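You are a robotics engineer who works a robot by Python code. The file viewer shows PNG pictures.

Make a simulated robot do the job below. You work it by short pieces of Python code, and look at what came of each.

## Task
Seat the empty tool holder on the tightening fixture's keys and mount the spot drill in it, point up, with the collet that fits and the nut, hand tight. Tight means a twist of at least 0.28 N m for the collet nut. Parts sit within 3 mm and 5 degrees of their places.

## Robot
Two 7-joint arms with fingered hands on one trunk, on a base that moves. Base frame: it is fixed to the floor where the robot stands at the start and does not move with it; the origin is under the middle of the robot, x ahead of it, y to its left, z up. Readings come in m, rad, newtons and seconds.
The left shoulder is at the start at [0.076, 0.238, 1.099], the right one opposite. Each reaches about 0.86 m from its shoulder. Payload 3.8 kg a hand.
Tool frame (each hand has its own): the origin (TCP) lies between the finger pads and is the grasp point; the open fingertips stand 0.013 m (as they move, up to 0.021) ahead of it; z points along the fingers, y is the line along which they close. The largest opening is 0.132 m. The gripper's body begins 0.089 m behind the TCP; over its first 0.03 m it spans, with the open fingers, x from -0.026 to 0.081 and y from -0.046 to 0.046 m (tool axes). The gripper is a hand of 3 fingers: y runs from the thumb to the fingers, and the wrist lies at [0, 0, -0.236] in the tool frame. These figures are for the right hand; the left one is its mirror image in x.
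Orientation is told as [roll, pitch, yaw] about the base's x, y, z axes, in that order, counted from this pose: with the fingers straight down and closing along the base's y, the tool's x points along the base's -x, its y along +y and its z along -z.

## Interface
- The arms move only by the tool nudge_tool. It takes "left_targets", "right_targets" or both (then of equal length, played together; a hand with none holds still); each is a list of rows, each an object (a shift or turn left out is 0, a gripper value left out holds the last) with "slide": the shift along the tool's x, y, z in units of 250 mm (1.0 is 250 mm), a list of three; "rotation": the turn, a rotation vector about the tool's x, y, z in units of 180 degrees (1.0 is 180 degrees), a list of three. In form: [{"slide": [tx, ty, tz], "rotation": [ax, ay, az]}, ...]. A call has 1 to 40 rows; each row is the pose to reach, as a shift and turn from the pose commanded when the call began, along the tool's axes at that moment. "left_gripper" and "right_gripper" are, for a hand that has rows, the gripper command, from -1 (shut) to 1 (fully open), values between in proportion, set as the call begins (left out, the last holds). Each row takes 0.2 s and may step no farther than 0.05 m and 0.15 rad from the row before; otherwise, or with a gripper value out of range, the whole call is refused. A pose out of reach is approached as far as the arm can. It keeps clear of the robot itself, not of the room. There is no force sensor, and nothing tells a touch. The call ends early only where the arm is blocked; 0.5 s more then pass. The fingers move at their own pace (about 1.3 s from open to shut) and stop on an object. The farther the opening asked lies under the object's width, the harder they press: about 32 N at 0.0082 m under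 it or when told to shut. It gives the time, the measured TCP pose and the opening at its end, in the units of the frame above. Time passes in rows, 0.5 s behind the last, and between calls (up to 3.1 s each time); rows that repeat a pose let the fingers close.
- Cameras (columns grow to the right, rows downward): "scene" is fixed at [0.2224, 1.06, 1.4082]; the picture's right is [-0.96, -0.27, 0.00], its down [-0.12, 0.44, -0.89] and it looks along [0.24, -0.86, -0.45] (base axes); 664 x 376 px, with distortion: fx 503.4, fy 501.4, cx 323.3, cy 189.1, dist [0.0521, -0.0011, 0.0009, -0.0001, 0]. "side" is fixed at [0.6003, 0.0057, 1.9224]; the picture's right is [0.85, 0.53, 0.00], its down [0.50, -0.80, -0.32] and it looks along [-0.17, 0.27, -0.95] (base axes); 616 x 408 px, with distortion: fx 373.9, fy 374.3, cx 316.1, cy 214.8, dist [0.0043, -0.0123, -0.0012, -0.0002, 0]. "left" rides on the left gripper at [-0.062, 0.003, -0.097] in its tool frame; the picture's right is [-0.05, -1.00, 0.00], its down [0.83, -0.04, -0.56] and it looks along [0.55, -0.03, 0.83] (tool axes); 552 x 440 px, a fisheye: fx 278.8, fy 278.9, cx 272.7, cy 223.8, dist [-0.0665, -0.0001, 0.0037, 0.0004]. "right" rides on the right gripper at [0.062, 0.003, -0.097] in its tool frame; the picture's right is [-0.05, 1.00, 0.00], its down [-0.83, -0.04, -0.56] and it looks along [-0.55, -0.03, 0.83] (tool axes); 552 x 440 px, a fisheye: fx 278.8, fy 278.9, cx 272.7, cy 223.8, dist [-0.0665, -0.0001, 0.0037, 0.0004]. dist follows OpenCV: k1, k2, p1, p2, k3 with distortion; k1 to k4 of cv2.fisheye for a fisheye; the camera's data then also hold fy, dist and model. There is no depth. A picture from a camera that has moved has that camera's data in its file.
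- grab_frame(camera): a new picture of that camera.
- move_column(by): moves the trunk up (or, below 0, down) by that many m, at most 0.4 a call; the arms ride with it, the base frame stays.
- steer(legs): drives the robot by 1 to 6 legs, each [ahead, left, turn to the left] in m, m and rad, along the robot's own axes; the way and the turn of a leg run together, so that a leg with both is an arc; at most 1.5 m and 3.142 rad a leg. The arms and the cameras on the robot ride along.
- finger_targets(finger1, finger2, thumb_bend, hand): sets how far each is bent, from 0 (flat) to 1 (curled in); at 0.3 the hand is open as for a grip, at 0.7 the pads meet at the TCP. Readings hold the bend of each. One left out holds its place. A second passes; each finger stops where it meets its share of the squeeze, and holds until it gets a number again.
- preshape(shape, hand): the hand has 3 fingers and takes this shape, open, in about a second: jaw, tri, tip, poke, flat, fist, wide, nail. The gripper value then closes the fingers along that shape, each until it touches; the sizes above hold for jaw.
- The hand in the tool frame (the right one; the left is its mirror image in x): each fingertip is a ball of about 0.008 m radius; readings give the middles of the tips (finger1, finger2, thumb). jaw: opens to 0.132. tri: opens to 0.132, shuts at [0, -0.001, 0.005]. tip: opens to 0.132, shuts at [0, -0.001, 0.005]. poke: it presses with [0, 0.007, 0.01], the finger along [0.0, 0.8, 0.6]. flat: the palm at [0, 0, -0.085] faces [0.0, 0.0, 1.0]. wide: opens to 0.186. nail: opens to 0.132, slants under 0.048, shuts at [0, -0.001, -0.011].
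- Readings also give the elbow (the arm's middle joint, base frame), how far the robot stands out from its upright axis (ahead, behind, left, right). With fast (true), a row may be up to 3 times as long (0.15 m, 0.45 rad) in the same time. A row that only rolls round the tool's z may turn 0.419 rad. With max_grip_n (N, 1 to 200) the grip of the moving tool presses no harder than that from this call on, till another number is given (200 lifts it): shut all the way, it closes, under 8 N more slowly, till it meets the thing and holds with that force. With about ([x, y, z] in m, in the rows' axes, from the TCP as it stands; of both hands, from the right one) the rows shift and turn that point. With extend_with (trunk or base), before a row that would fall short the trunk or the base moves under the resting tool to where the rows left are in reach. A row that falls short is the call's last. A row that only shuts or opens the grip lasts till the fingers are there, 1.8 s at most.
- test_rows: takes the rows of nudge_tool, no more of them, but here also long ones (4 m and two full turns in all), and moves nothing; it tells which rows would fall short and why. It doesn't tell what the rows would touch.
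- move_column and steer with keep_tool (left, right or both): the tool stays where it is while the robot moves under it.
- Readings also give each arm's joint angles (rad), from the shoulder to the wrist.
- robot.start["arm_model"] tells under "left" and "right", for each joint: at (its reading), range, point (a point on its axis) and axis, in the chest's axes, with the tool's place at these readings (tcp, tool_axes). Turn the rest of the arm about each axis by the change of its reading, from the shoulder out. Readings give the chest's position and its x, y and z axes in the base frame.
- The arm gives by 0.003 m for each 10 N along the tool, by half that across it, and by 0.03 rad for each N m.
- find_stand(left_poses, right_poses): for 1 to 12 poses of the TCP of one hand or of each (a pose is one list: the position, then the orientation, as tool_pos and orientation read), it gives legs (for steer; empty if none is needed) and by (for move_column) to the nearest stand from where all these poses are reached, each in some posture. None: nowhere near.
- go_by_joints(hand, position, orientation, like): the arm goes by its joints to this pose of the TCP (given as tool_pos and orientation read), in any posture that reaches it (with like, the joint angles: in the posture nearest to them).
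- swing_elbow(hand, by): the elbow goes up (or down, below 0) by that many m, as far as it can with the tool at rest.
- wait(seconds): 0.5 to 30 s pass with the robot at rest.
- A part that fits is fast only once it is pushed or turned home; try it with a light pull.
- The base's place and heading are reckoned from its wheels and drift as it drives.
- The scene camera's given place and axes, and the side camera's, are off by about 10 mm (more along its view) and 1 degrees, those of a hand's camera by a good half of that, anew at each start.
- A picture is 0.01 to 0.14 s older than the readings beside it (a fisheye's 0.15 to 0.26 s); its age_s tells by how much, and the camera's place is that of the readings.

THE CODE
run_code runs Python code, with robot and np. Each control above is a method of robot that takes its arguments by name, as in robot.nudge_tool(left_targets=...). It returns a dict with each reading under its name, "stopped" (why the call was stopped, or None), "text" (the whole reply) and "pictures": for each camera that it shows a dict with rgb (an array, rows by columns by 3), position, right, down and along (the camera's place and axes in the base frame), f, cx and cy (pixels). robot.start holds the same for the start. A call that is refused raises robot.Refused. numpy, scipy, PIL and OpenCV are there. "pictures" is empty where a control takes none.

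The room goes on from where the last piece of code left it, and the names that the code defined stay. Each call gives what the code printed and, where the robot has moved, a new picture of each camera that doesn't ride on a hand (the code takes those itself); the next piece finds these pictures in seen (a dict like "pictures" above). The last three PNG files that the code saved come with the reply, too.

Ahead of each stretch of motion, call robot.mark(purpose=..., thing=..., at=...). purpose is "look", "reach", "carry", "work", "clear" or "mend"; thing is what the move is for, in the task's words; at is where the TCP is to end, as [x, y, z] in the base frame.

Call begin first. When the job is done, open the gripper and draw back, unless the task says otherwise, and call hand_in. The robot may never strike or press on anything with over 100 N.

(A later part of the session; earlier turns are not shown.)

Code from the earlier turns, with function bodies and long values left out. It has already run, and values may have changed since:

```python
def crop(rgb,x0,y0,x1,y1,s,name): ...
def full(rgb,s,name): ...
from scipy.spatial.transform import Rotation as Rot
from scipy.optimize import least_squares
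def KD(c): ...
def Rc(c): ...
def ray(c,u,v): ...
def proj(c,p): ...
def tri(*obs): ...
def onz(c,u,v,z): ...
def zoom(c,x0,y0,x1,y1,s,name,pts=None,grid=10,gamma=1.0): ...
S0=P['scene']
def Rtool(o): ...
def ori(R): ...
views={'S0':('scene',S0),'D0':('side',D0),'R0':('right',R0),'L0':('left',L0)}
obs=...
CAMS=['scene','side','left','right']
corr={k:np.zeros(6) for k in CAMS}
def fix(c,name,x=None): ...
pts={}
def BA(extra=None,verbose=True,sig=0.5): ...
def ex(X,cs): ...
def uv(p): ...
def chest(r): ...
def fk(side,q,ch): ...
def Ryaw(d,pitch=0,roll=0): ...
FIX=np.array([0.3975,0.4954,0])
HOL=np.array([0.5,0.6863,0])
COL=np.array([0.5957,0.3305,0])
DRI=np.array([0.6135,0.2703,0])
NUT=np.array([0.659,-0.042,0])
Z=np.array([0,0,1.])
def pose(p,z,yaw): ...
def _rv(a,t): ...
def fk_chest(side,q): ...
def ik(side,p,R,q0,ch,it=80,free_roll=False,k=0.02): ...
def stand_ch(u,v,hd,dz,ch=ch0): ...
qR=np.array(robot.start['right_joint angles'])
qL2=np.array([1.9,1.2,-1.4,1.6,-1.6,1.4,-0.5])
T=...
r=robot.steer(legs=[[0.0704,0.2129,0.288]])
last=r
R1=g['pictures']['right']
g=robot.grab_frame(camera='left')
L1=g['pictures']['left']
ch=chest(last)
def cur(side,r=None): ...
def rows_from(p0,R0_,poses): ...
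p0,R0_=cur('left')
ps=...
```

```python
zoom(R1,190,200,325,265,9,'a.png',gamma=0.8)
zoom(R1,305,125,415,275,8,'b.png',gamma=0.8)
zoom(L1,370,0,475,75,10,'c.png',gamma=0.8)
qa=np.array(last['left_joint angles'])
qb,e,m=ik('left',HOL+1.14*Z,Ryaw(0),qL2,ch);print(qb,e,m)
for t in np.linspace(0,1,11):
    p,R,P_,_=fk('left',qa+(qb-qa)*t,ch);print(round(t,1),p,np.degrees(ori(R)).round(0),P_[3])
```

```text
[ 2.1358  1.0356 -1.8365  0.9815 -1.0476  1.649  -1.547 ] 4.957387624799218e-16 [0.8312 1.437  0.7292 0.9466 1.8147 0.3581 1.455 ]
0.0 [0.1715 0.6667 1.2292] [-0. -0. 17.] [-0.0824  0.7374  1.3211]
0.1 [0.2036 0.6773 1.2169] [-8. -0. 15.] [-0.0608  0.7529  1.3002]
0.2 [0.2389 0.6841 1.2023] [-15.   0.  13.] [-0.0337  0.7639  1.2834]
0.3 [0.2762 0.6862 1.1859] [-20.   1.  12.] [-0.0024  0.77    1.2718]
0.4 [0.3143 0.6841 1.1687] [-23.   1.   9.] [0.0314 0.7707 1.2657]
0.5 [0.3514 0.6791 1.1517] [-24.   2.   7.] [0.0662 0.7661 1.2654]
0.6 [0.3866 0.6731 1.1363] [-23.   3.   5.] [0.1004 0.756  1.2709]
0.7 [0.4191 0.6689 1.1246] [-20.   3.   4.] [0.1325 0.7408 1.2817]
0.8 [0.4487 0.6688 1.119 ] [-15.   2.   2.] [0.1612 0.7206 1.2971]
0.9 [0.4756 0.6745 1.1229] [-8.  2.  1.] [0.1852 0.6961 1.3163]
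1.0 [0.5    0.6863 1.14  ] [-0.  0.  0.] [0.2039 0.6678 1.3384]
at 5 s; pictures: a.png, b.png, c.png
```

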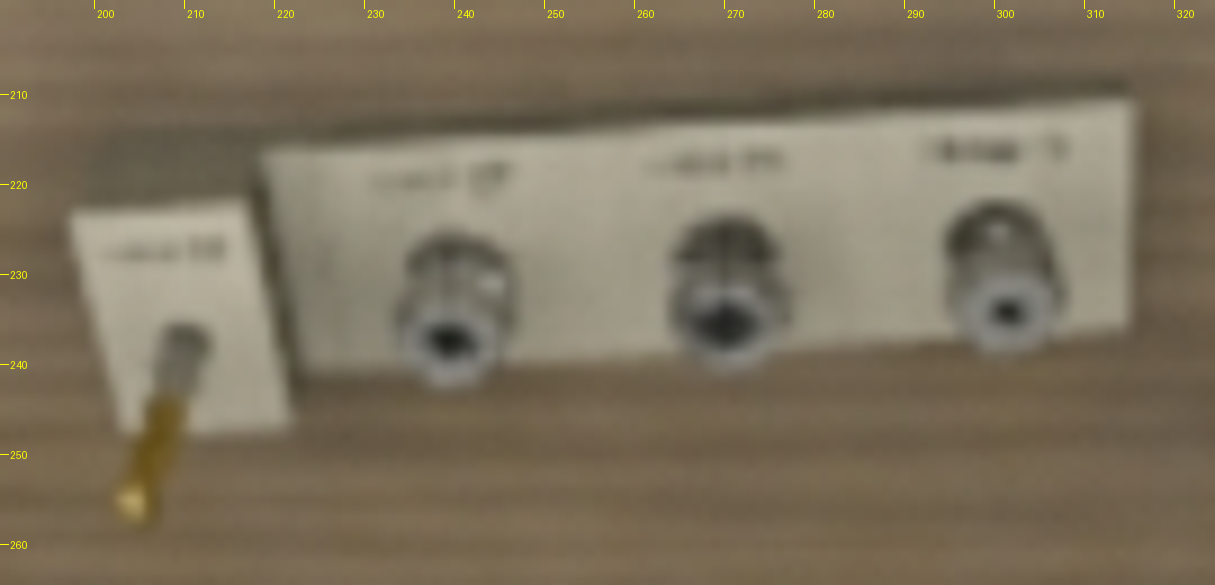

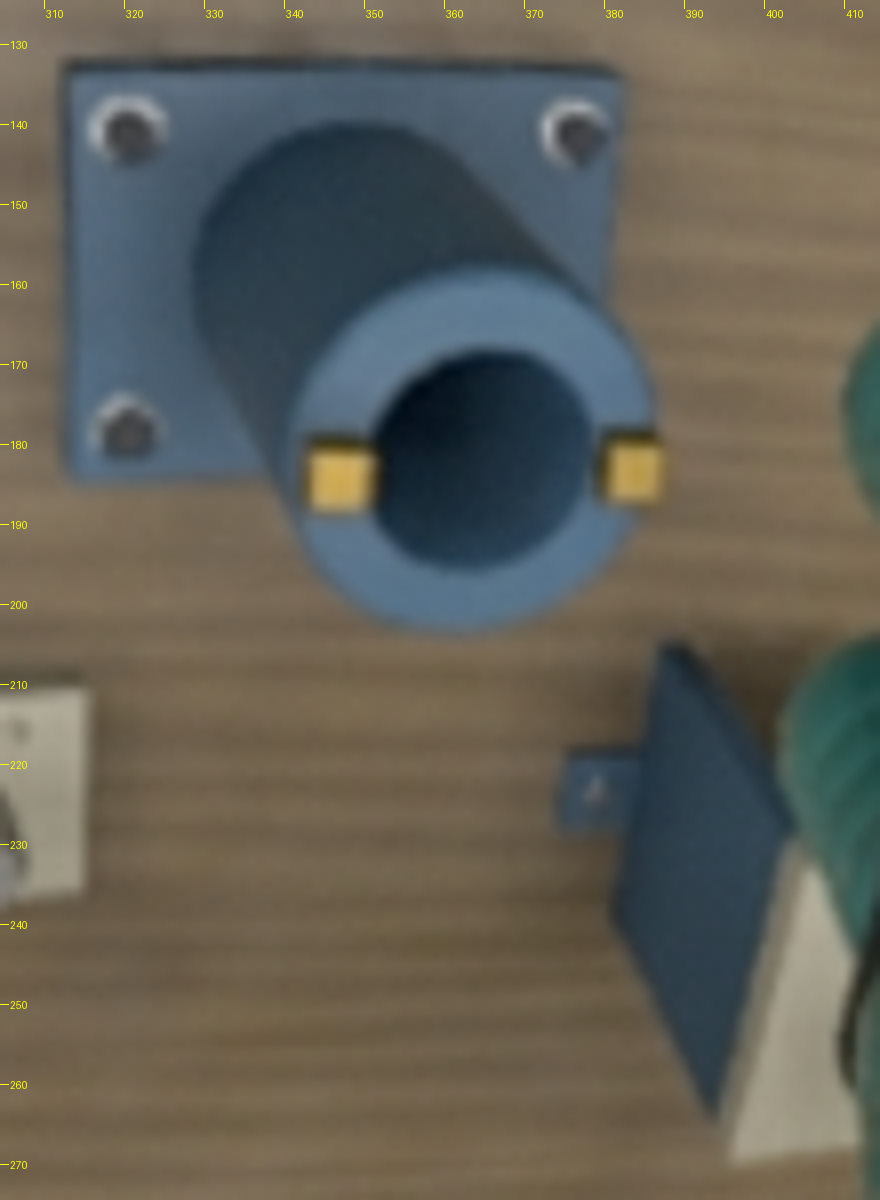

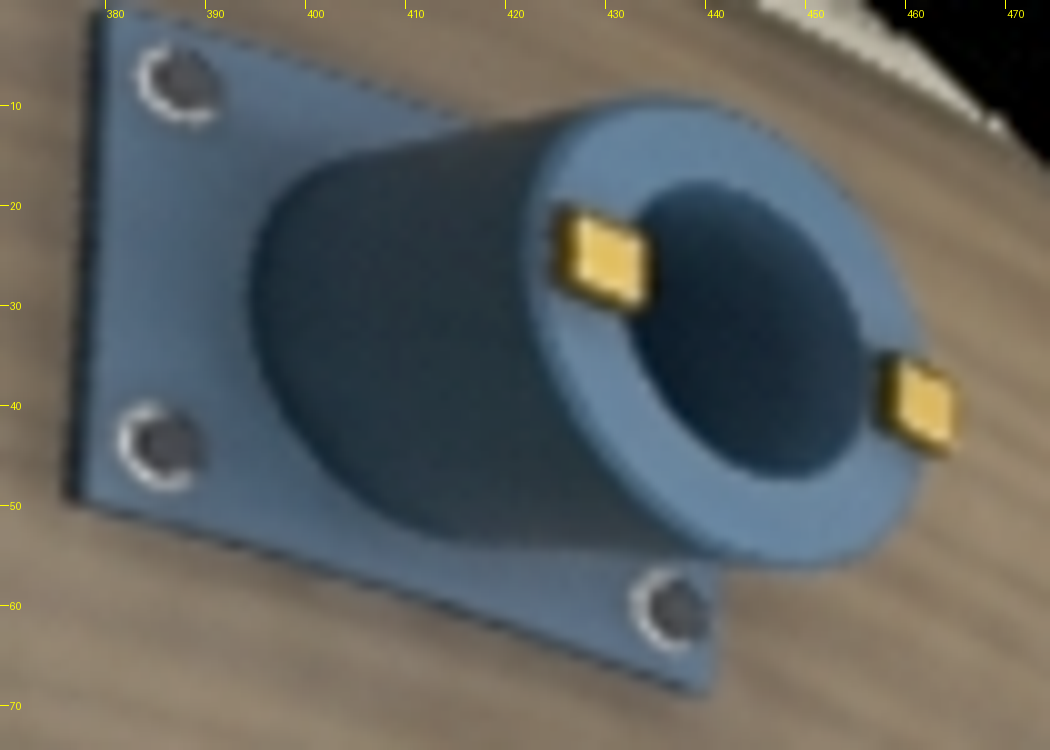

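```python
views['R1']=('right',R1);views['L1']=('left',L1)
def add(v,d):
    for n,p in d.items(): obs.setdefault(n,{})[v]=p
add('R1',{'keyA':(347,184.6),'keyB':(383.8,183.4),'b00':(320.6,141.6),'b01':(376.6,141.8),'b10':(320.5,179),'c10':(239.5,237.4),'c13':(270.3,235.7),'c6':(301.5,234.2),'dtip':(204.3,256),'blk00':(197.2,223),'blk10':(203,247.8),'tray01':(315.6,210.7),'tray11':(315,236),'rack10':(396,270),'pl00':(313,133.7),'pl01':(382.5,134.3)})
add('L1',{'keyA':(462,40),'keyB':(430.3,25.4),'b01':(386.3,43.7),'b00':(437.3,60.3),'b11':(388,7.6),'pl01':(378,49.3),'pl00':(440.5,69)})
add('S0',{'b11':(274.7,349)})
vsig={'R0':(.005,.01),'L0':(.005,.01)};vd={}
def camv(v,cs=None,d=None):
    k,c=views[v];x=(corr if cs is None else cs)[k]
    return fix(c,k,x+(vd.get(v,np.zeros(6)) if d is None else d))
def BA(extra=None,verbose=True,sig=0.4,only=None):
    names=[n for n in obs if len(obs[n])>=2];hv=[v for v in views if views[v][0] in('left','right')];nc=24+6*len(hv)
    x0=np.r_[np.concatenate([corr[k] for k in CAMS]),np.concatenate([vd.get(v,np.zeros(6)) for v in hv]),np.concatenate([pts[n] if n in pts else tri(*[(camv(v),uv_) for v,uv_ in obs[n].items()])[0] for n in names])]
    idx={v:[i for i,n in enumerate(names) if v in obs[n]] for v in views};O={v:np.array([obs[names[i]][v] for i in idx[v]]) for v in views}
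    def f(x):
        cs={k:x[6*i:6*i+6] for i,k in enumerate(CAMS)};ds={v:x[24+6*i:30+6*i] for i,v in enumerate(hv)};XX=x[nc:].reshape(-1,3);r=[]
        for v in views:
            if idx[v]: r+=list(((proj(camv(v,cs,ds.get(v,np.zeros(6))),XX[idx[v]])-O[v])/sig).ravel())
        for k in CAMS:
            s=1 if k in('scene','side') else .55
            r+=list(cs[k]/(s*np.array([.006,.006,.012,.011,.011,.011])))
        for v in hv:
            a,b=vsig.get(v,(.0007,.002));r+=list(ds[v]/np.array([a,a,a,b,b,b]))
        if extra: r+=list(extra(dict(zip(names,XX)),cs))
        return np.array(r)
    s=least_squares(f,x0,x_scale=0.01,loss='soft_l1',f_scale=2)
    for i,k in enumerate(CAMS): corr[k]=s.x[6*i:6*i+6]
    for i,v in enumerate(hv): vd[v]=s.x[24+6*i:30+6*i]
    sdall=np.sqrt(np.diag(np.linalg.inv(s.jac.T@s.jac)));sd=sdall[nc:].reshape(-1,3)
    for n,p,e in zip(names,s.x[nc:].reshape(-1,3),sd):
        pts[n]=p
        if verbose and (only is None or n in only): print(n,p,np.round(e*1000,1),{v:tuple(np.round(proj(camv(v),p)-uv_,1).tolist()) for v,uv_ in obs[n].items()})
    for i,k in enumerate(CAMS): print(k,corr[k],sdall[6*i:6*i+6])
    for v in hv: print(v,vd[v])
BA(ex)
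HOL=pts['htop']*[1,1,0];FIX=(pts['keyA']+pts['keyB'])/2*[1,1,0]
print(HOL,FIX)
assert np.linalg.norm(HOL-[0.5,0.6863,0])<0.012
tgt=HOL+np.array([0,-0.01,1.16])
qb,e,m=ik('left',tgt,Ryaw(0),qL2,ch)
r=robot.go_by_joints(hand='left',position=[float(x) for x in tgt],orientation=[0,0,0],like=[float(x) for x in qb]);last=r;print(r['text'])
def grab(cam): return robot.grab_frame(camera=cam)['pictures'][cam]
L2=grab('left');full(L2['rgb'],2,'a.png')
```

```text
keyA [0.404  0.4621 0.9897] [3.3 2.9 4.2] {'S0': (0.3, -0.1), 'D0': (0.0, -0.2), 'R0': (-0.0, 0.3), 'R1': (-0.1, -0.0), 'L1': (-0.0, -0.1)}
keyB [0.3868 0.519  0.9898] [3.3 2.8 4.2] {'S0': (0.1, 0.2), 'D0': (-0.1, 0.1), 'R0': (0.1, 0.1), 'L0': (0.0, 0.1), 'R1': (-0.2, 0.2), 'L1': (-0.0, 0.0)}
b01 [0.346  0.5304 0.888 ] [3.4 3.  4.8] {'S0': (-0.0, 0.2), 'R0': (-0.1, 0.3), 'L0': (0.1, 0.0), 'R1': (0.4, -0.0), 'L1': (0.2, 0.2)}
b00 [0.3761 0.4298 0.888 ] [3.4 3.  4.8] {'D0': (-0.1, -0.1), 'R0': (-0.1, 0.2), 'L0': (-0.1, -0.2), 'R1': (0.2, -0.1), 'L1': (0.0, 0.3)}
b10 [0.4451 0.4503 0.888 ] [3.7 3.1 4.8] {'D0': (0.1, 0.1), 'R0': (-0.0, 0.1), 'R1': (0.1, -0.2)}
nut [ 0.6561 -0.0423  0.8959] [5.2 5.5 5.7] {'S0': (0.1, -0.2), 'D0': (0.4, -0.1), 'R0': (-0.2, -0.2)}
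c6 [0.5574 0.4438 0.91  ] [4.1 3.2 4.8] {'S0': (-0.0, 0.1), 'D0': (0.0, 0.1), 'R1': (-0.0, -0.1)}
c13 [0.5748 0.3856 0.91  ] [4.2 3.3 4.8] {'S0': (0.0, -0.1), 'D0': (-0.0, -0.1), 'R1': (-0.0, 0.1)}
c10 [0.5922 0.3275 0.9099] [4.3 3.4 4.8] {'S0': (-0.1, -0.1), 'D0': (0.0, -0.1), 'R1': (-0.0, -0.1)}
dtip [0.6097 0.2682 0.9653] [4.4 3.6 4.7] {'S0': (-0.1, 0.4), 'D0': (-0.7, 0.8), 'R0': (0.9, -0.1), 'R1': (-0.3, 0.4)}
blk00 [0.5813 0.24   0.9052] [4.3 3.7 5. ] {'S0': (0.1, 0.1), 'D0': (-0.1, -0.2), 'R0': (-0.1, 0.1), 'R1': (0.0, 0.2)}
blk10 [0.6399 0.257  0.9052] [4.6 3.7 5. ] {'S0': (0.1, -0.2), 'D0': (0.2, 0.1), 'R0': (-0.1, -0.0), 'R1': (0.2, -0.2)}
tray01 [0.5143 0.4627 0.8847] [3.9 3.2 4.9] {'S0': (-0.0, -0.1), 'D0': (-0.1, -0.1), 'R1': (0.0, 0.1)}
tray11 [0.5727 0.48   0.8847] [4.2 3.2 4.9] {'S0': (-0.1, 0.1), 'D0': (-0.1, -0.0), 'R1': (-0.1, -0.1)}
htop [0.4966 0.6802 1.0511] [3.9 3.5 4.1] {'S0': (0.0, 0.0), 'D0': (0.0, 0.0)}
rack00 [0.4704 0.6126 0.9762] [3.7 3.2 4.4] {'S0': (-0.1, -0.4), 'D0': (0.1, -0.3), 'R0': (0.6, -0.0)}
rack10 [0.5564 0.6393 0.9764] [4.1 3.4 4.4] {'S0': (-0.2, 0.3), 'D0': (-0.3, 0.1), 'R0': (-0.2, -0.2), 'R1': (-0.4, -0.2)}
mtip [0.4678 0.7754 1.1188] [3.9 3.9 3.9] {'S0': (0.1, 0.0), 'D0': (0.4, -0.0)}
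pl01 [0.3297 0.5387 0.8824] [3.4 3.  4.8] {'S0': (-0.2, -0.5), 'R0': (-0.1, -0.7), 'L0': (-0.2, 0.0), 'R1': (0.0, 0.0), 'L1': (-0.1, -0.1)}
pl00 [0.367  0.414  0.8825] [3.4 3.  4.8] {'D0': (0.1, 0.2), 'R0': (-0.2, -0.1), 'L0': (0.1, 0.1), 'R1': (0.2, -0.0), 'L1': (-0.1, -0.2)}
b11 [0.4149 0.552  0.8891] [3.6 3.2 5. ] {'L1': (0.1, -0.1), 'S0': (0.1, 0.1)}
scene [ 0.0142  0.0033  0.0138  0.0127  0.0086 -0.0056] [0.0044 0.0041 0.0055 0.0042 0.0046 0.0044]
side [ 0.0018  0.006  -0.0045  0.0036  0.0017 -0.0019] [0.0047 0.0056 0.0076 0.0054 0.0047 0.0047]
left [ 0.0012  0.     -0.0001  0.0001  0.0014 -0.    ] [0.0028 0.0028 0.0036 0.0047 0.0043 0.0047]
right [ 0.003   0.0027 -0.0003  0.0057 -0.0007  0.0065] [0.003  0.003  0.0035 0.0046 0.0042 0.0043]
R0 [-0.0008  0.0002 -0.0006  0.0013 -0.0033 -0.0016]
L0 [ 0.0031  0.0023  0.0007  0.      0.0036 -0.0005]
R1 [0.0001 0.0001 0.     0.0005 0.0001 0.0007]
L1 [-0. -0. -0.  0.  0.  0.]
[0.4966 0.6802 0.    ] [0.3954 0.4905 0.    ]
clock: 8.2
left_tool_pos: [0.4967, 0.6703, 1.16]
left_orientation: [0.0, 0.005, -0.002]
left_finger_gap: 0.1321
left_shape: jaw
left_bend: [0.3, 0.3, 0.3]
left_fingertips: [[-0.0131, 0.0741, 0.0055], [0.0114, 0.0749, 0.005], [-0.0001, -0.0757, 0.0036]]
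left_joint angles: [2.157, 1.019, -1.819, 0.984, -1.042, 1.686, -1.517]
left_elbow: [0.2025, 0.6617, 1.3489]
right_tool_pos: [0.3238, 0.327, 1.2517]
right_orientation: [0.003, -0.002, 0.287]
right_finger_gap: 0.1317
right_shape: jaw
right_bend: [0.3, 0.3, 0.3]
right_fingertips: [[0.0119, 0.0741, 0.0044], [-0.0119, 0.0741, 0.0047], [-0.0004, -0.0747, 0.0038]]
right_joint angles: [2.135, 0.586, -0.862, 1.627, 2.089, -2.002, 0.157]
right_elbow: [0.4166, 0.0776, 1.3516]
trunk travel left (down, up): [-0.47, 0.011]
robot x, y, heading: [0.0417, 0.2159, 0.292]
stands out: [0.655, 0.28, 0.45, 0.315]
chest position: [0.0304, 0.2169, 1.1758]
chest axes: [[0.9445, 0.282, -0.1683], [-0.2861, 0.9582, 0.0], [0.1613, 0.0481, 0.9857]]
at 8 s; pictures: scene, side, a.png
```

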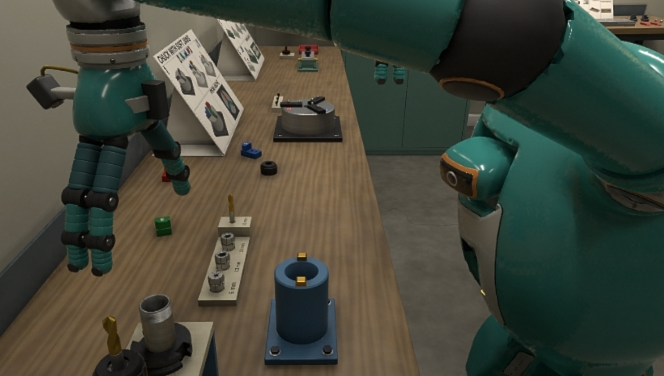

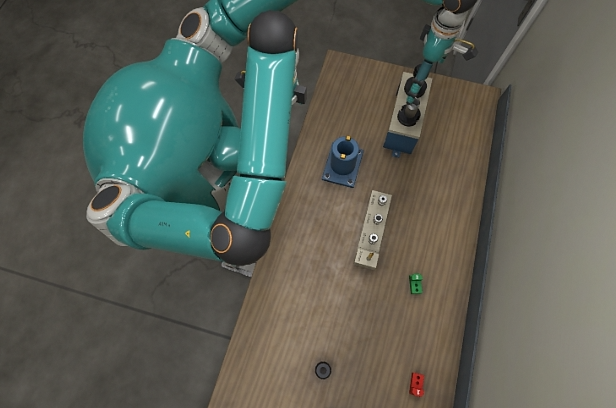

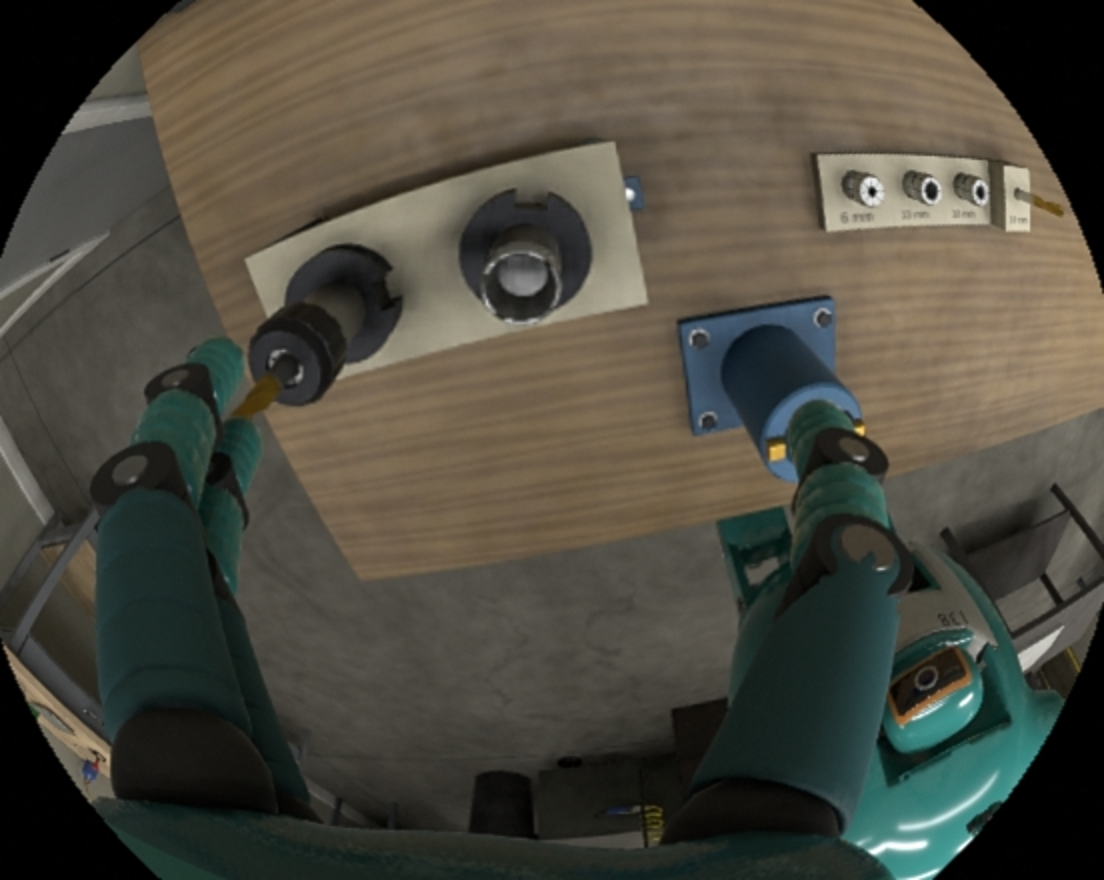

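```python
S2=seen['scene'];D2=seen['side'];rd2=last
zoom(L2,220,60,335,175,9,'a.png',gamma=0.6)
zoom(L2,395,65,540,125,9,'b.png',gamma=0.8)
zoom(L2,330,140,440,245,9,'c.png',gamma=0.8)
```

```text
at 8 s; pictures: a.png, b.png, c.png
```

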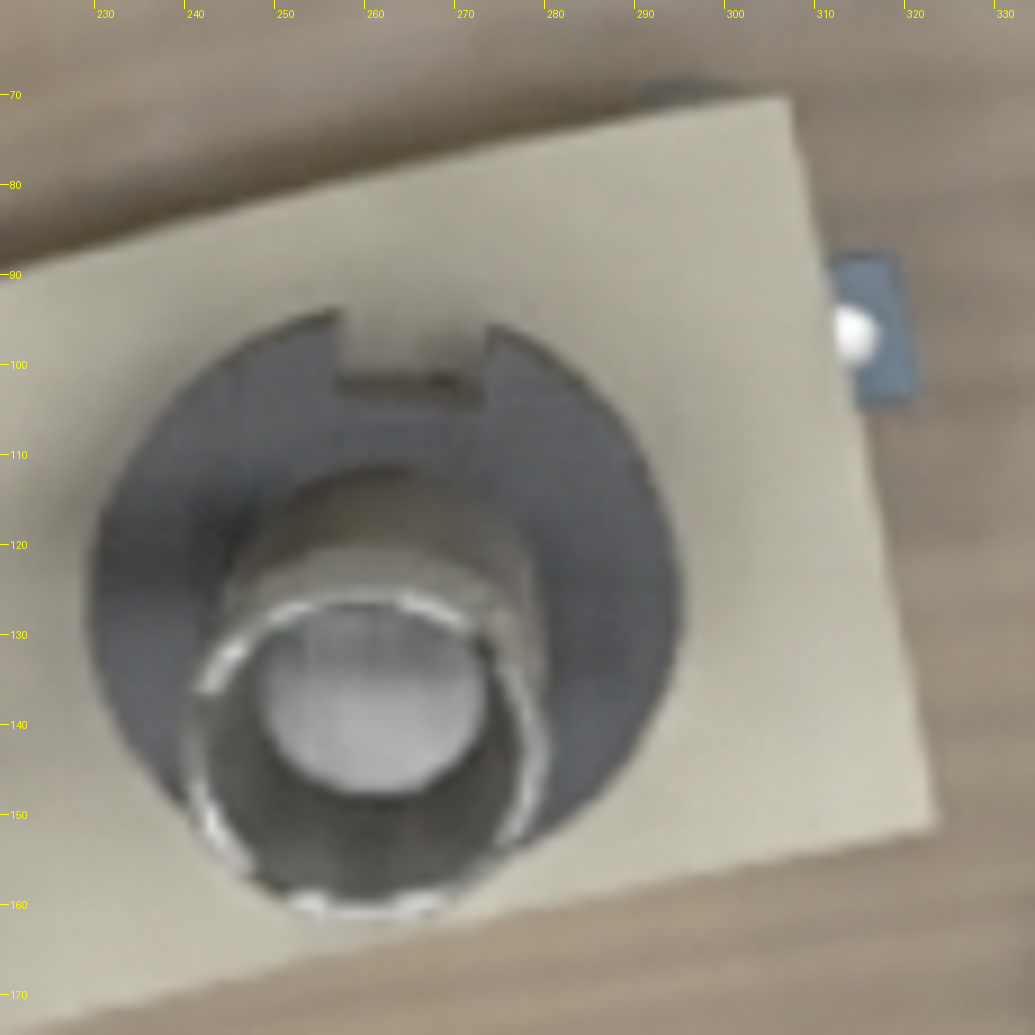

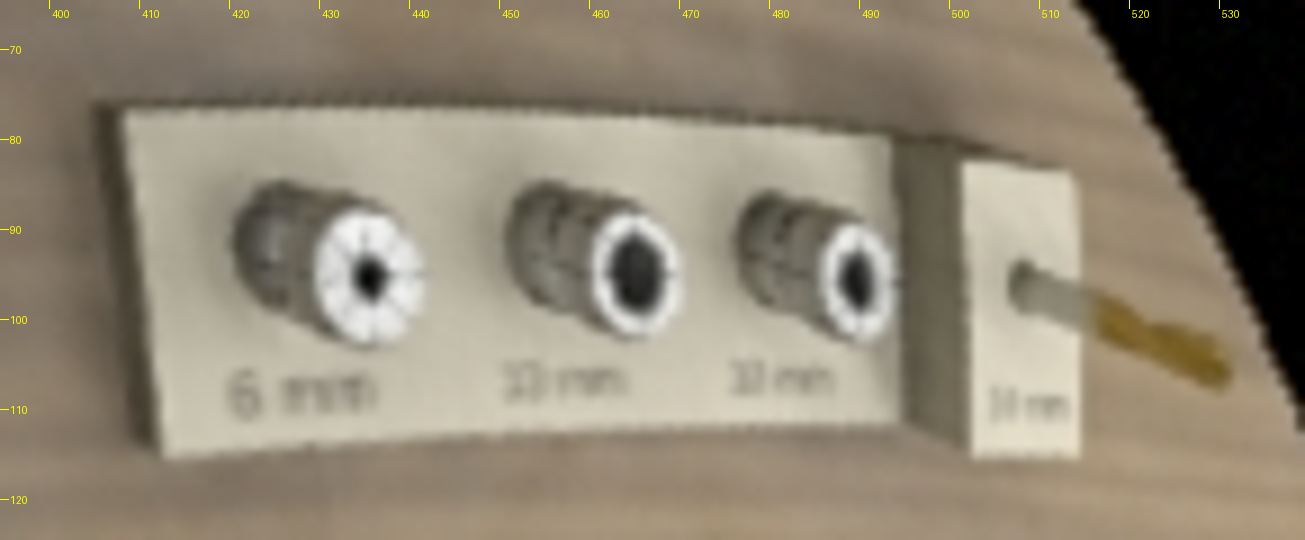

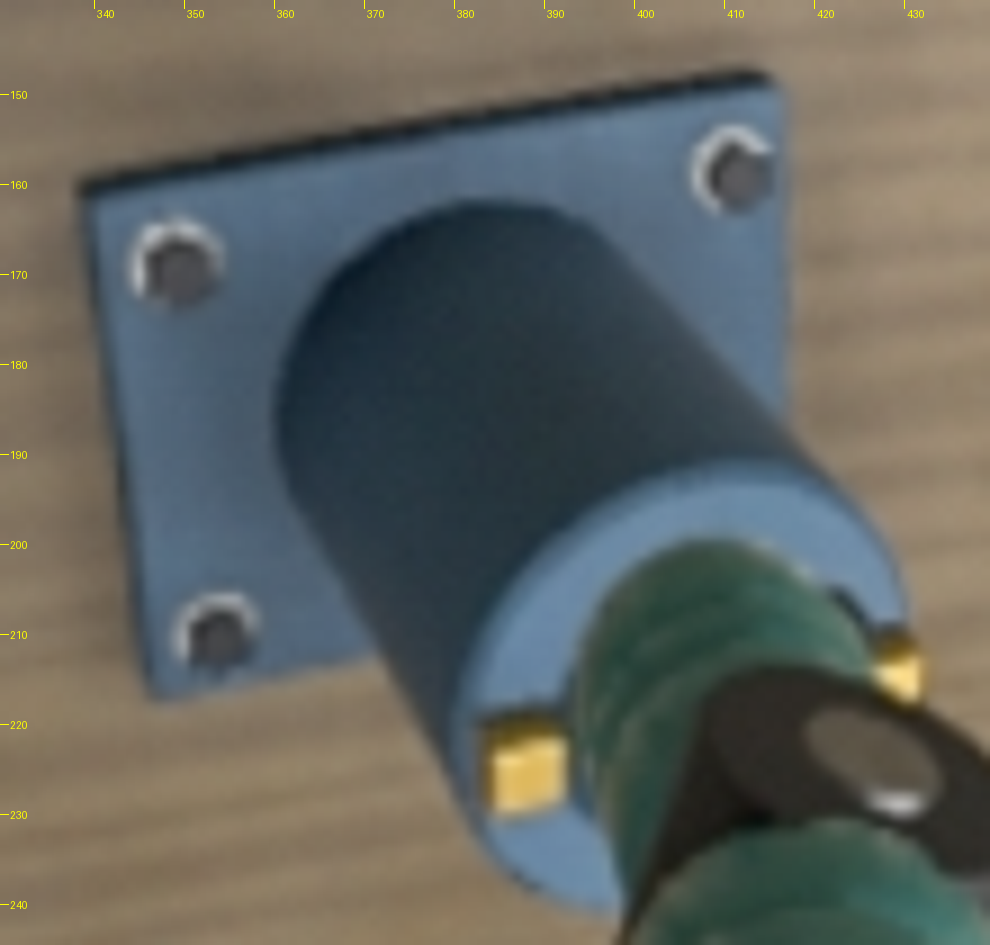

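```python
def tips(side,r):
    p,R=cur(side,r);return np.array(r[side+'_fingertips'])@R.T+p
def ballpts(c,p,rad=0.008,n=24):
    d=p-np.array(c['position']);d/=np.linalg.norm(d);a=np.cross(d,[0.3,0.5,0.8]);a/=np.linalg.norm(a);b=np.cross(d,a)
    t=np.linspace(0,2*np.pi,n,endpoint=False)[:,None];return proj(c,p+rad*(np.cos(t)*a+np.sin(t)*b))
tp=tips('left',rd2)
c=fix(S2,'scene');zoom(S2,55,160,200,285,8,'a.png',pts=np.vstack([ballpts(c,p) for p in tp]),gamma=0.7)
c=fix(L2,'left');zoom(L2,70,160,150,250,10,'b.png',pts=np.vstack([ballpts(c,p) for p in tp]),gamma=0.7)
zoom(L2,380,185,450,250,10,'c.png',pts=np.vstack([ballpts(c,p) for p in tp]),gamma=0.7)
```

```text
at 8 s; pictures: a.png, b.png, c.png
```

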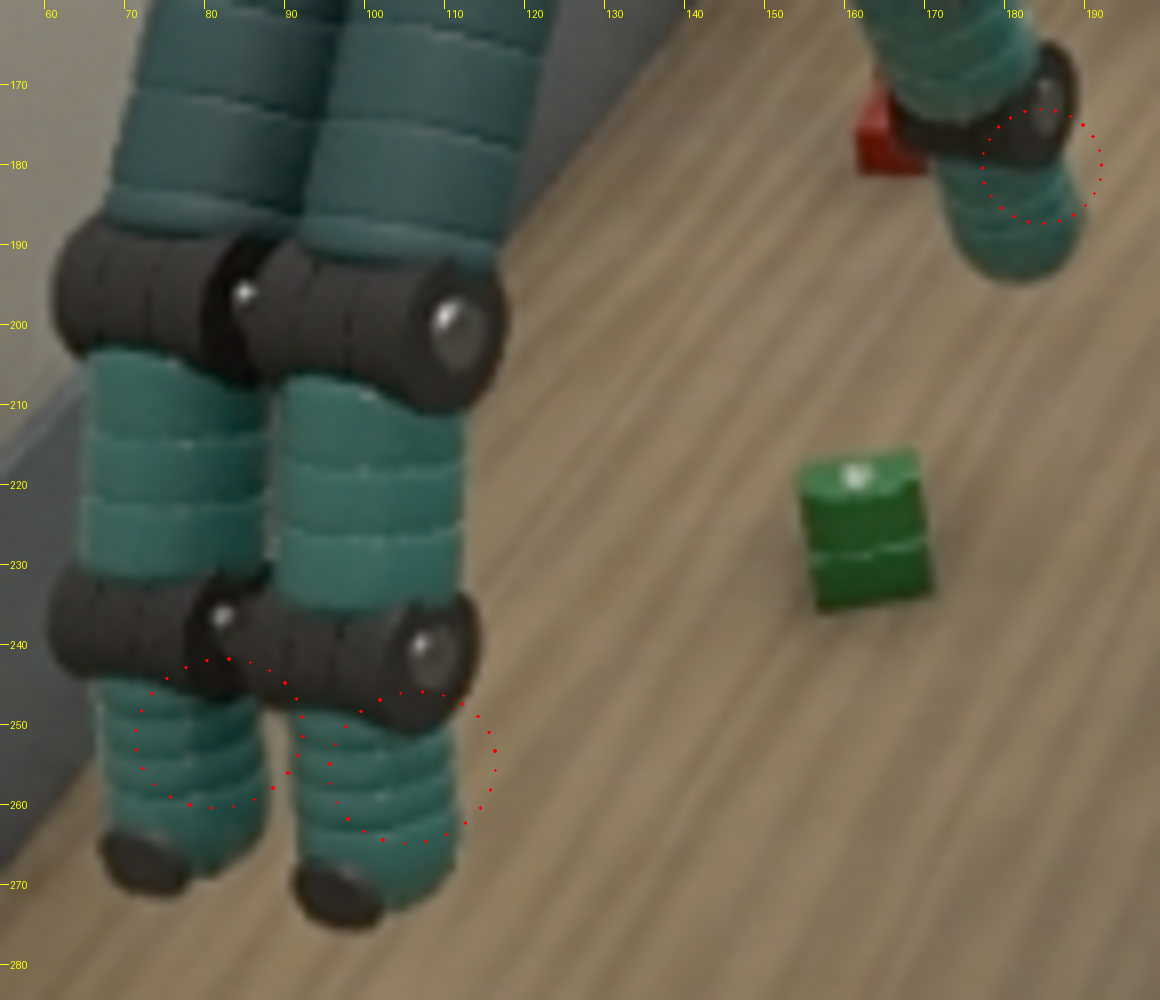

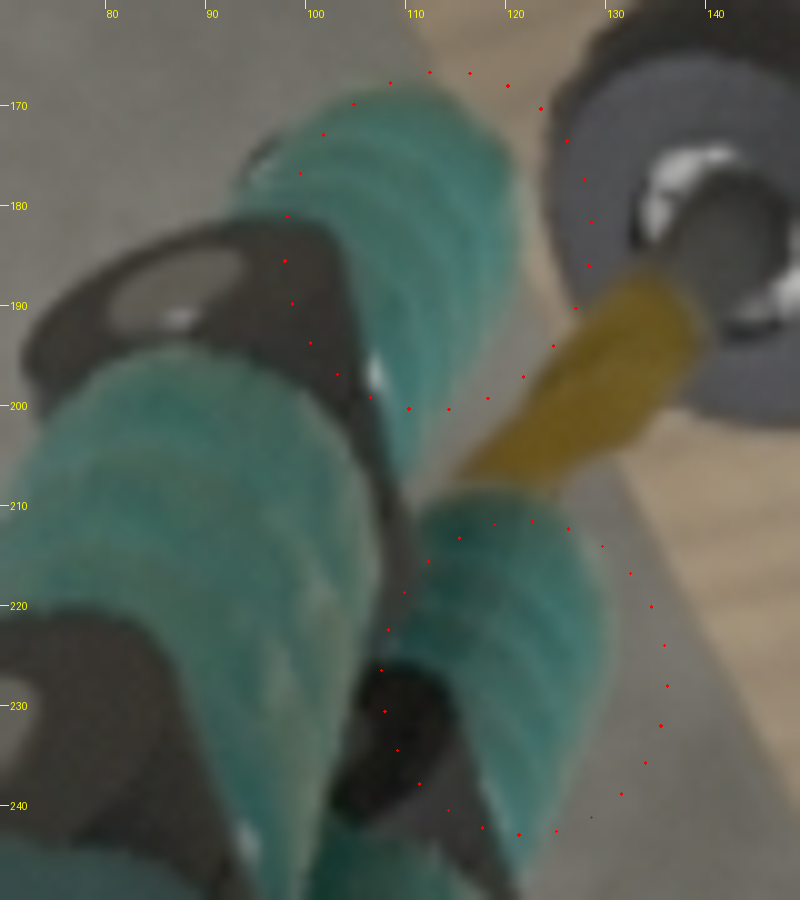

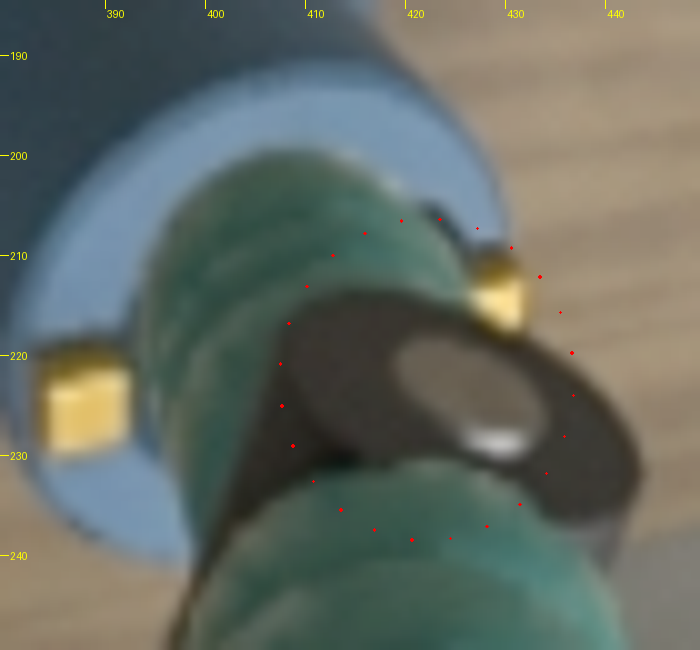

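```python
views['L2']=('left',L2)
add('L2',{'htop':(260,143.6),'rack10':(307.2,70.3),'rack00':(323.8,151.5),'c6':(435.5,95.4),'c13':(465.2,94.9),'c10':(489.8,95.8),'dtip':(531,106),'tray11':(408.2,77),'tray01':(412.7,115.5),'blk10':(513.7,83.7),'blk00':(514.6,115.4),'keyB':(388.2,225.3),'b11':(349.6,169.4),'b10':(411.6,159),'b01':(354,210.7),'mtip':(115,207.7)})
known={}
for n,p,a,b in zip(['lf1','lf2','lth'],tp,[(77.5,260),(101.5,264.3),(181.5,187.5)],[(107,184),(115.5,223.5),(408.5,215.5)]):
    obs[n]={'S0':a,'L2':b};known[n]=p;pts[n]=p
def ex2(X,cs):
    r=ex(X,cs)
    for n,p in known.items(): r+=list((X[n]-p)/0.001)
    return r
BA(ex2)
for n in known: print(n,pts[n]-known[n])
```

```text
keyA [0.4041 0.4572 0.996 ] [1.3 1.2 1.3] {'S0': (0.2, -0.1), 'D0': (-0.1, -0.2), 'R0': (-0.0, 0.3), 'R1': (-0.1, -0.0), 'L1': (-0.1, -0.1)}
keyB [0.3872 0.5137 0.996 ] [1.2 1.  1.2] {'S0': (0.1, 0.2), 'D0': (-0.2, -0.1), 'R0': (0.0, 0.1), 'L0': (0.0, 0.1), 'R1': (-0.2, 0.2), 'L1': (-0.1, 0.0), 'L2': (-0.0, 0.0)}
b01 [0.3468 0.5252 0.8952] [1.4 1.2 1.6] {'S0': (0.0, 0.2), 'R0': (-0.1, 0.3), 'L0': (0.1, 0.0), 'R1': (0.5, -0.1), 'L1': (0.2, 0.2), 'L2': (0.1, -0.2)}
b00 [0.3764 0.4253 0.8952] [1.5 1.4 1.6] {'D0': (-0.1, 0.0), 'R0': (-0.1, 0.2), 'L0': (-0.1, -0.2), 'R1': (0.2, -0.0), 'L1': (-0.0, 0.4)}
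b10 [0.445  0.4454 0.8952] [1.4 1.4 1.6] {'D0': (0.2, 0.2), 'R0': (-0.1, 0.1), 'R1': (0.1, -0.1), 'L2': (0.0, 0.1)}
nut [ 0.6504 -0.0428  0.9054] [2.6 3.2 3.1] {'S0': (0.0, -0.2), 'D0': (0.3, -0.1), 'R0': (-0.2, -0.2)}
c6 [0.5557 0.4382 0.9177] [1.3 1.4 1.7] {'S0': (0.0, 0.0), 'D0': (0.1, 0.0), 'R1': (-0.0, -0.1), 'L2': (0.0, -0.1)}
c13 [0.5728 0.3804 0.9177] [1.5 1.6 1.7] {'S0': (-0.0, -0.1), 'D0': (0.0, -0.1), 'R1': (-0.1, 0.1), 'L2': (-0.0, 0.1)}
c10 [0.5897 0.3228 0.9177] [1.6 1.8 1.7] {'S0': (-0.1, -0.1), 'D0': (0.0, -0.1), 'R1': (-0.1, -0.1), 'L2': (-0.1, 0.0)}
dtip [0.6066 0.2641 0.9728] [1.6 1.9 1.8] {'S0': (-0.1, 0.4), 'D0': (-0.8, 0.8), 'R0': (1.0, -0.1), 'R1': (-0.3, 0.4), 'L2': (0.0, 0.0)}
blk00 [0.5785 0.2363 0.9134] [1.8 2.  2. ] {'S0': (-0.0, 0.1), 'D0': (-0.1, -0.1), 'R0': (-0.1, 0.1), 'R1': (-0.0, 0.2), 'L2': (-0.2, 0.1)}
blk10 [0.6365 0.253  0.9134] [1.8 2.  2. ] {'S0': (-0.0, -0.1), 'D0': (0.3, 0.1), 'R0': (-0.1, -0.0), 'R1': (0.2, -0.2), 'L2': (0.1, 0.2)}
tray01 [0.5134 0.4572 0.8922] [1.4 1.4 1.6] {'S0': (-0.1, -0.0), 'D0': (0.0, -0.1), 'R1': (-0.0, 0.1), 'L2': (0.1, 0.2)}
tray11 [0.5712 0.474  0.8922] [1.4 1.4 1.6] {'S0': (-0.1, 0.3), 'D0': (0.0, -0.1), 'R1': (-0.1, -0.1), 'L2': (0.1, 0.0)}
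htop [0.4967 0.6724 1.0563] [0.8 0.7 0.9] {'S0': (0.5, -0.2), 'D0': (-0.2, -0.2), 'L2': (-0.3, -0.4)}
rack00 [0.4697 0.6067 0.983 ] [1.  0.9 1.2] {'S0': (0.3, -0.3), 'D0': (-0.1, -0.9), 'R0': (0.9, -0.2), 'L2': (0.0, -0.7)}
rack10 [0.5555 0.6318 0.9831] [1.  0.9 1.2] {'S0': (0.1, -0.1), 'D0': (-0.4, -0.2), 'R0': (-0.3, -0.1), 'R1': (-0.4, -0.3), 'L2': (-0.3, -0.3)}
mtip [0.4733 0.7666 1.1211] [1.1 0.9 0.9] {'S0': (-3.4, 0.2), 'D0': (1.4, 1.1), 'L2': (1.1, 1.7)}
pl01 [0.3308 0.5334 0.8896] [1.4 1.3 1.6] {'S0': (-0.2, -0.5), 'R0': (-0.1, -0.6), 'L0': (-0.2, -0.0), 'R1': (0.1, -0.0), 'L1': (-0.1, -0.1)}
pl00 [0.3674 0.4097 0.8897] [1.5 1.5 1.6] {'D0': (0.1, 0.4), 'R0': (-0.2, -0.1), 'L0': (0.1, 0.1), 'R1': (0.2, 0.0), 'L1': (-0.2, -0.2)}
b11 [0.4158 0.5457 0.8954] [1.3 1.3 1.7] {'L1': (0.3, -0.1), 'S0': (-0.1, 0.2), 'L2': (-0.0, 0.2)}
lf1 [0.5089 0.7446 1.155 ] [0.7 0.7 0.7] {'S0': (0.4, -0.0), 'L2': (-0.2, -0.3)}
lf2 [0.4857 0.7452 1.1552] [0.7 0.7 0.7] {'S0': (0.1, 0.0), 'L2': (-0.0, -0.0)}
lth [0.4973 0.5951 1.1551] [0.7 0.7 0.8] {'S0': (-0.0, -0.1), 'L2': (0.0, 0.1)}
scene [ 0.0121 -0.0013  0.0214  0.0157  0.0136 -0.0022] [0.0019 0.0017 0.0023 0.0032 0.0032 0.0034]
side [ 0.0017  0.0053  0.0001  0.0033 -0.0004  0.0044] [0.0044 0.0052 0.0045 0.0049 0.0043 0.0034]
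left [ 0.0071  0.0023 -0.0028  0.0016  0.0011  0.0023] [0.001  0.001  0.0011 0.0035 0.0035 0.003 ]
right [ 0.0008  0.0042 -0.003   0.0051 -0.0044  0.0092] [0.002  0.0022 0.0021 0.004  0.0038 0.0036]
R0 [ 0.0008  0.0007 -0.0006  0.0007 -0.0008 -0.0023]
L0 [ 0.0017  0.0023  0.0001 -0.      0.0014 -0.0009]
R1 [ 0.      0.0001 -0.      0.0005 -0.0004  0.0009]
L1 [ 0.0001  0.      0.0001 -0.0004 -0.0002  0.0005]
L2 [ 0.0001  0.     -0.0002  0.0006  0.0002 -0.0003]
lf1 [-0.001   0.0002  0.0006]
lf2 [ 0.0002 -0.      0.0002]
lth [ 0.0006  0.0005 -0.0013]
at 8 s; pictures: none, as the robot has not moved
```

```python
del obs['mtip']['L2']
BA(ex2,only=['htop','keyA','keyB','mtip'])
HOL=pts['htop']*[1,1,0];FIX=(pts['keyA']+pts['keyB'])/2*[1,1,0];zt=pts['htop'][2]
def circ(c0,r,n=48,R=np.eye(3)):
    t=np.linspace(0,2*np.pi,n,endpoint=False);return np.array(c0)+r*(np.cos(t)[:,None]*R[:,0]+np.sin(t)[:,None]*R[:,1])
M=np.vstack([circ(HOL+zt*Z,0.016),circ(HOL+1.000*Z,0.0317),circ(HOL+0.984*Z,0.0317)])
zoom(L2,220,80,310,175,9,'a.png',pts=proj(camv('L2'),M),gamma=0.6)
zoom(S0,115,285,205,376,9,'b.png',pts=proj(camv('S0'),M),gamma=0.6)
a=[onz(camv('L2'),*p,1.0)-HOL for p in [(256.5,104),(273,105.3),(257.3,95.5),(273.7,97)]];print(np.round(np.array(a)*1000,1))
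a=[onz(camv('S0'),*p,1.0)-HOL for p in [(175.5,351),(182.5,352.7),(183,342),(189.5,343.5),(132,340.7),(138.5,342)]];print(np.round(np.array(a)*1000,1))
k=pts['keyB']-pts['keyA'];print(np.degrees(np.arctan2(k[1],k[0])),np.linalg.norm(k))
```

```text
keyA [0.404  0.4573 0.9965] [1.2 1.2 1.3] {'S0': (0.3, -0.1), 'D0': (0.0, -0.2), 'R0': (-0.1, 0.3), 'R1': (-0.1, -0.1), 'L1': (-0.1, -0.1)}
keyB [0.3871 0.5137 0.9965] [1.2 1.  1.2] {'S0': (0.1, 0.2), 'D0': (-0.1, 0.0), 'R0': (0.0, 0.1), 'L0': (0.0, 0.1), 'R1': (-0.2, 0.3), 'L1': (-0.0, 0.0), 'L2': (0.0, 0.1)}
htop [0.4965 0.6725 1.0565] [0.8 0.7 0.9] {'S0': (0.3, -0.2), 'D0': (-0.0, 0.2), 'L2': (-0.2, -0.2)}
mtip [0.4684 0.7676 1.1234] [1.1 1.1 1.1] {'S0': (0.1, 0.0), 'D0': (0.4, -0.0)}
scene [ 0.0125 -0.0013  0.0218  0.0162  0.0128 -0.0034] [0.0019 0.0017 0.0023 0.0032 0.0032 0.0034]
side [-0.0004  0.0056 -0.0009  0.0037  0.0015  0.002 ] [0.0044 0.0052 0.0045 0.0049 0.0042 0.0033]
left [ 0.007   0.0021 -0.003   0.0006  0.0016  0.0028] [0.001  0.001  0.001  0.0035 0.0035 0.003 ]
right [ 0.001   0.0045 -0.0033  0.0051 -0.0043  0.0085] [0.002  0.0022 0.0021 0.004  0.0038 0.0036]
R0 [ 0.0011  0.0009 -0.0009  0.0008 -0.0014 -0.0023]
L0 [ 0.0015  0.0026 -0.0001  0.0004  0.0016 -0.0012]
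R1 [ 0.      0.0001 -0.      0.0005 -0.0004  0.0009]
L1 [ 0.0001  0.      0.0001 -0.0003 -0.0001  0.0005]
L2 [ 0.0001  0.     -0.0001  0.0004  0.0002 -0.0002]
[[  22.4    6.1 1000. ]
 [  21.7   -9.4 1000. ]
 [  30.9    5.6 1000. ]
 [  29.9   -9.6 1000. ]]
[[ -20.4    5.4 1000. ]
 [ -28.9    5.7 1000. ]
 [ -21.2   -8.8 1000. ]
 [ -29.2   -8.6 1000. ]
 [  33.7    3.9 1000. ]
 [  25.6    3.8 1000. ]]
106.60790780865048 0.058901254228423634
at 8 s; pictures: a.png, b.png
```

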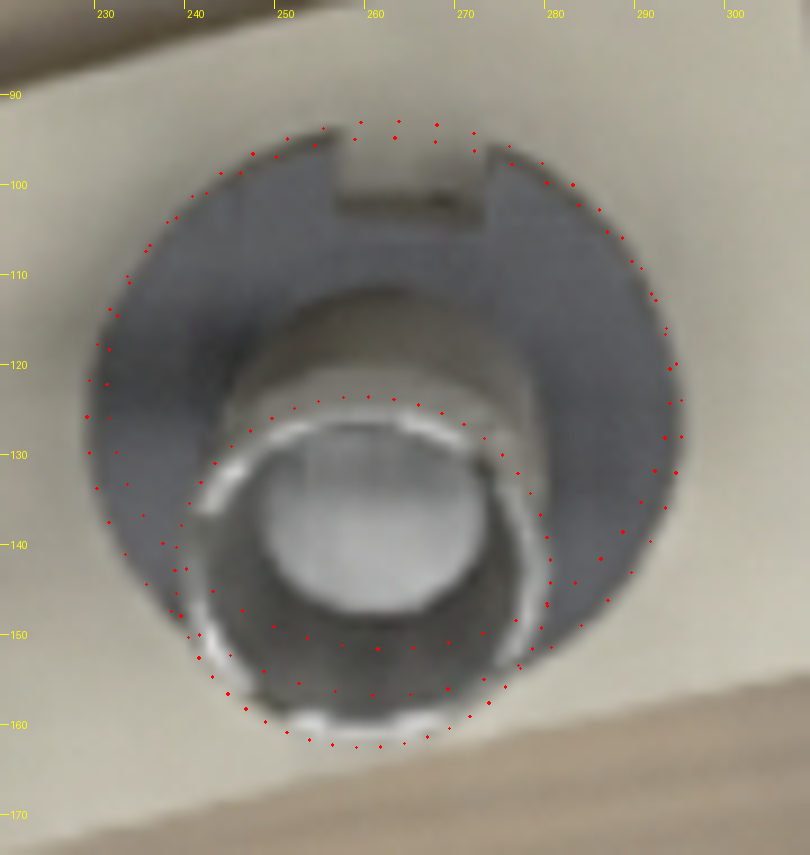

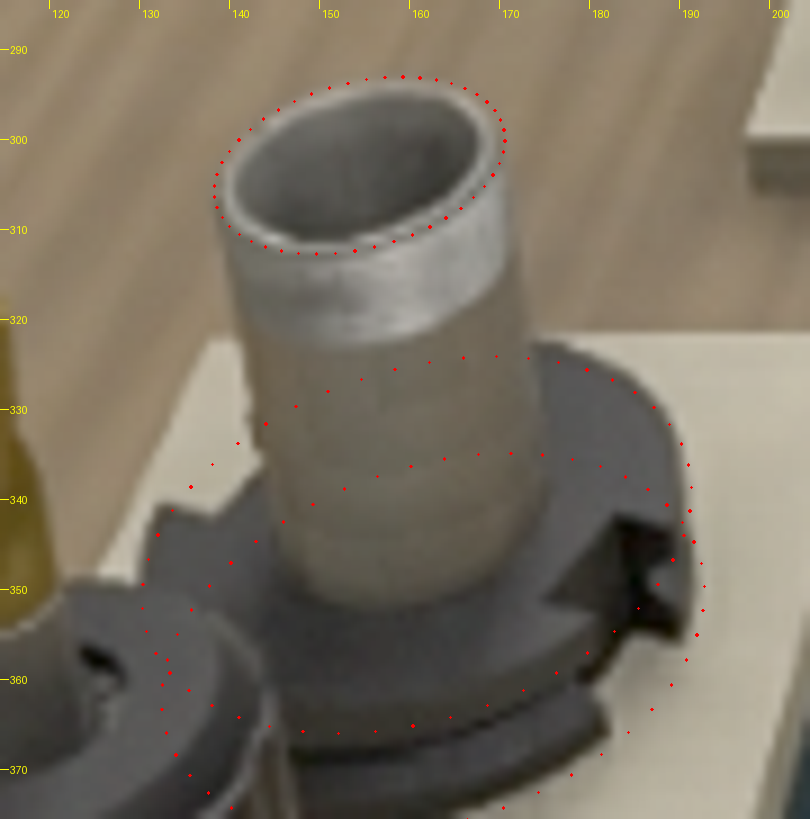

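```python
from scipy.spatial.transform import Slerp
def gv(gap): return float(np.clip(2*gap/0.132-1,-1,1))
def path(p0,R0_,wps,step=0.035,astep=0.12,blend=0.02,nmin=2,ease=True):
    """poses along waypoints, corners rounded, eased at both ends"""
    Ps=[p0]+[w[0] for w in wps];Rs=[R0_]+[w[1] for w in wps]
    L=[max(np.linalg.norm(Ps[i+1]-Ps[i])/step,np.linalg.norm(Rot.from_matrix(Rs[i].T@Rs[i+1]).as_rotvec())/astep,1e-6) for i in range(len(wps))]
    s=np.r_[0,np.cumsum(L)];sl=Slerp(s,Rot.from_matrix(Rs));Ps=np.array(Ps)
    P_=lambda t:np.array([np.interp(t,s,Ps[:,k]) for k in range(3)])
    n=max(nmin,int(np.ceil(s[-1]+(1.5 if ease else 0))))
    w=np.ones(n)
    if ease and n>=4: w[0]=.5;w[-1]=.3;w[-2]=.7
    elif ease and n>=2: w[-1]=.6
    ts=np.cumsum(w)/w.sum()*s[-1];out=[]
    for t in ts:
        h=min(blend/step,t,s[-1]-t);h=max(h,0)
        out.append((np.mean([P_(t+d) for d in np.linspace(-h,h,9)],0),sl([min(t,s[-1])]).as_matrix()[0]))
    return out
def show(r,sides=('left','right')):
    print('t',r['clock'],'stopped',r['stopped'])
    for s in sides: print(s,r[s+'_tool_pos'],np.round(np.degrees(r[s+'_orientation']),2),'gap',r[s+'_finger_gap'],'bend',r[s+'_bend'],'q',r[s+'_joint angles'],'\n  tips',r[s+'_fingertips'])
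def go(side,wps,grip=None,test=False,**kw):
    global last
    pk={k:kw.pop(k) for k in('step','astep','blend','nmin','ease') if k in kw}
    p0,R0_=cur(side);rows=rows_from(p0,R0_,path(p0,R0_,wps,**pk))
    a={side+'_targets':rows}
    if test: t=robot.test_rows(**a);print(len(rows),t['text']);return t
    if grip is not None:a[side+'_gripper']=grip
    last=robot.nudge_tool(**a,**kw);show(last,(side,));return last
def grip(side,g,**kw):
    global last
    last=robot.nudge_tool(**{side+'_targets':[{}],side+'_gripper':g},**kw);show(last,(side,));return last
robot.mark(purpose="reach",thing="empty tool holder",at=[float(HOL[0]),float(HOL[1]),1.043])
r=go('left',[(HOL+1.12*Z,Ryaw(-3)),(HOL+1.043*Z,Ryaw(-3))],grip=gv(0.052),step=0.025)
print(r['pictures'].keys())
L3=grab('left');full(L3['rgb'],2,'a.png')
```

```text
t 10.1 stopped None
left [0.497, 0.674, 1.043] [ 0.23 -0.29 -2.64] gap 0.0502 bend [0.55, 0.55, 0.54] q [2.012, 1.08, -1.859, 1.213, -1.093, 1.422, -1.475] 
  tips [[-0.0122, 0.0315, 0.0044], [0.013, 0.0324, 0.0052], [0.0, -0.0357, 0.0043]]
dict_keys([])
at 10 s; pictures: scene, side, a.png
```

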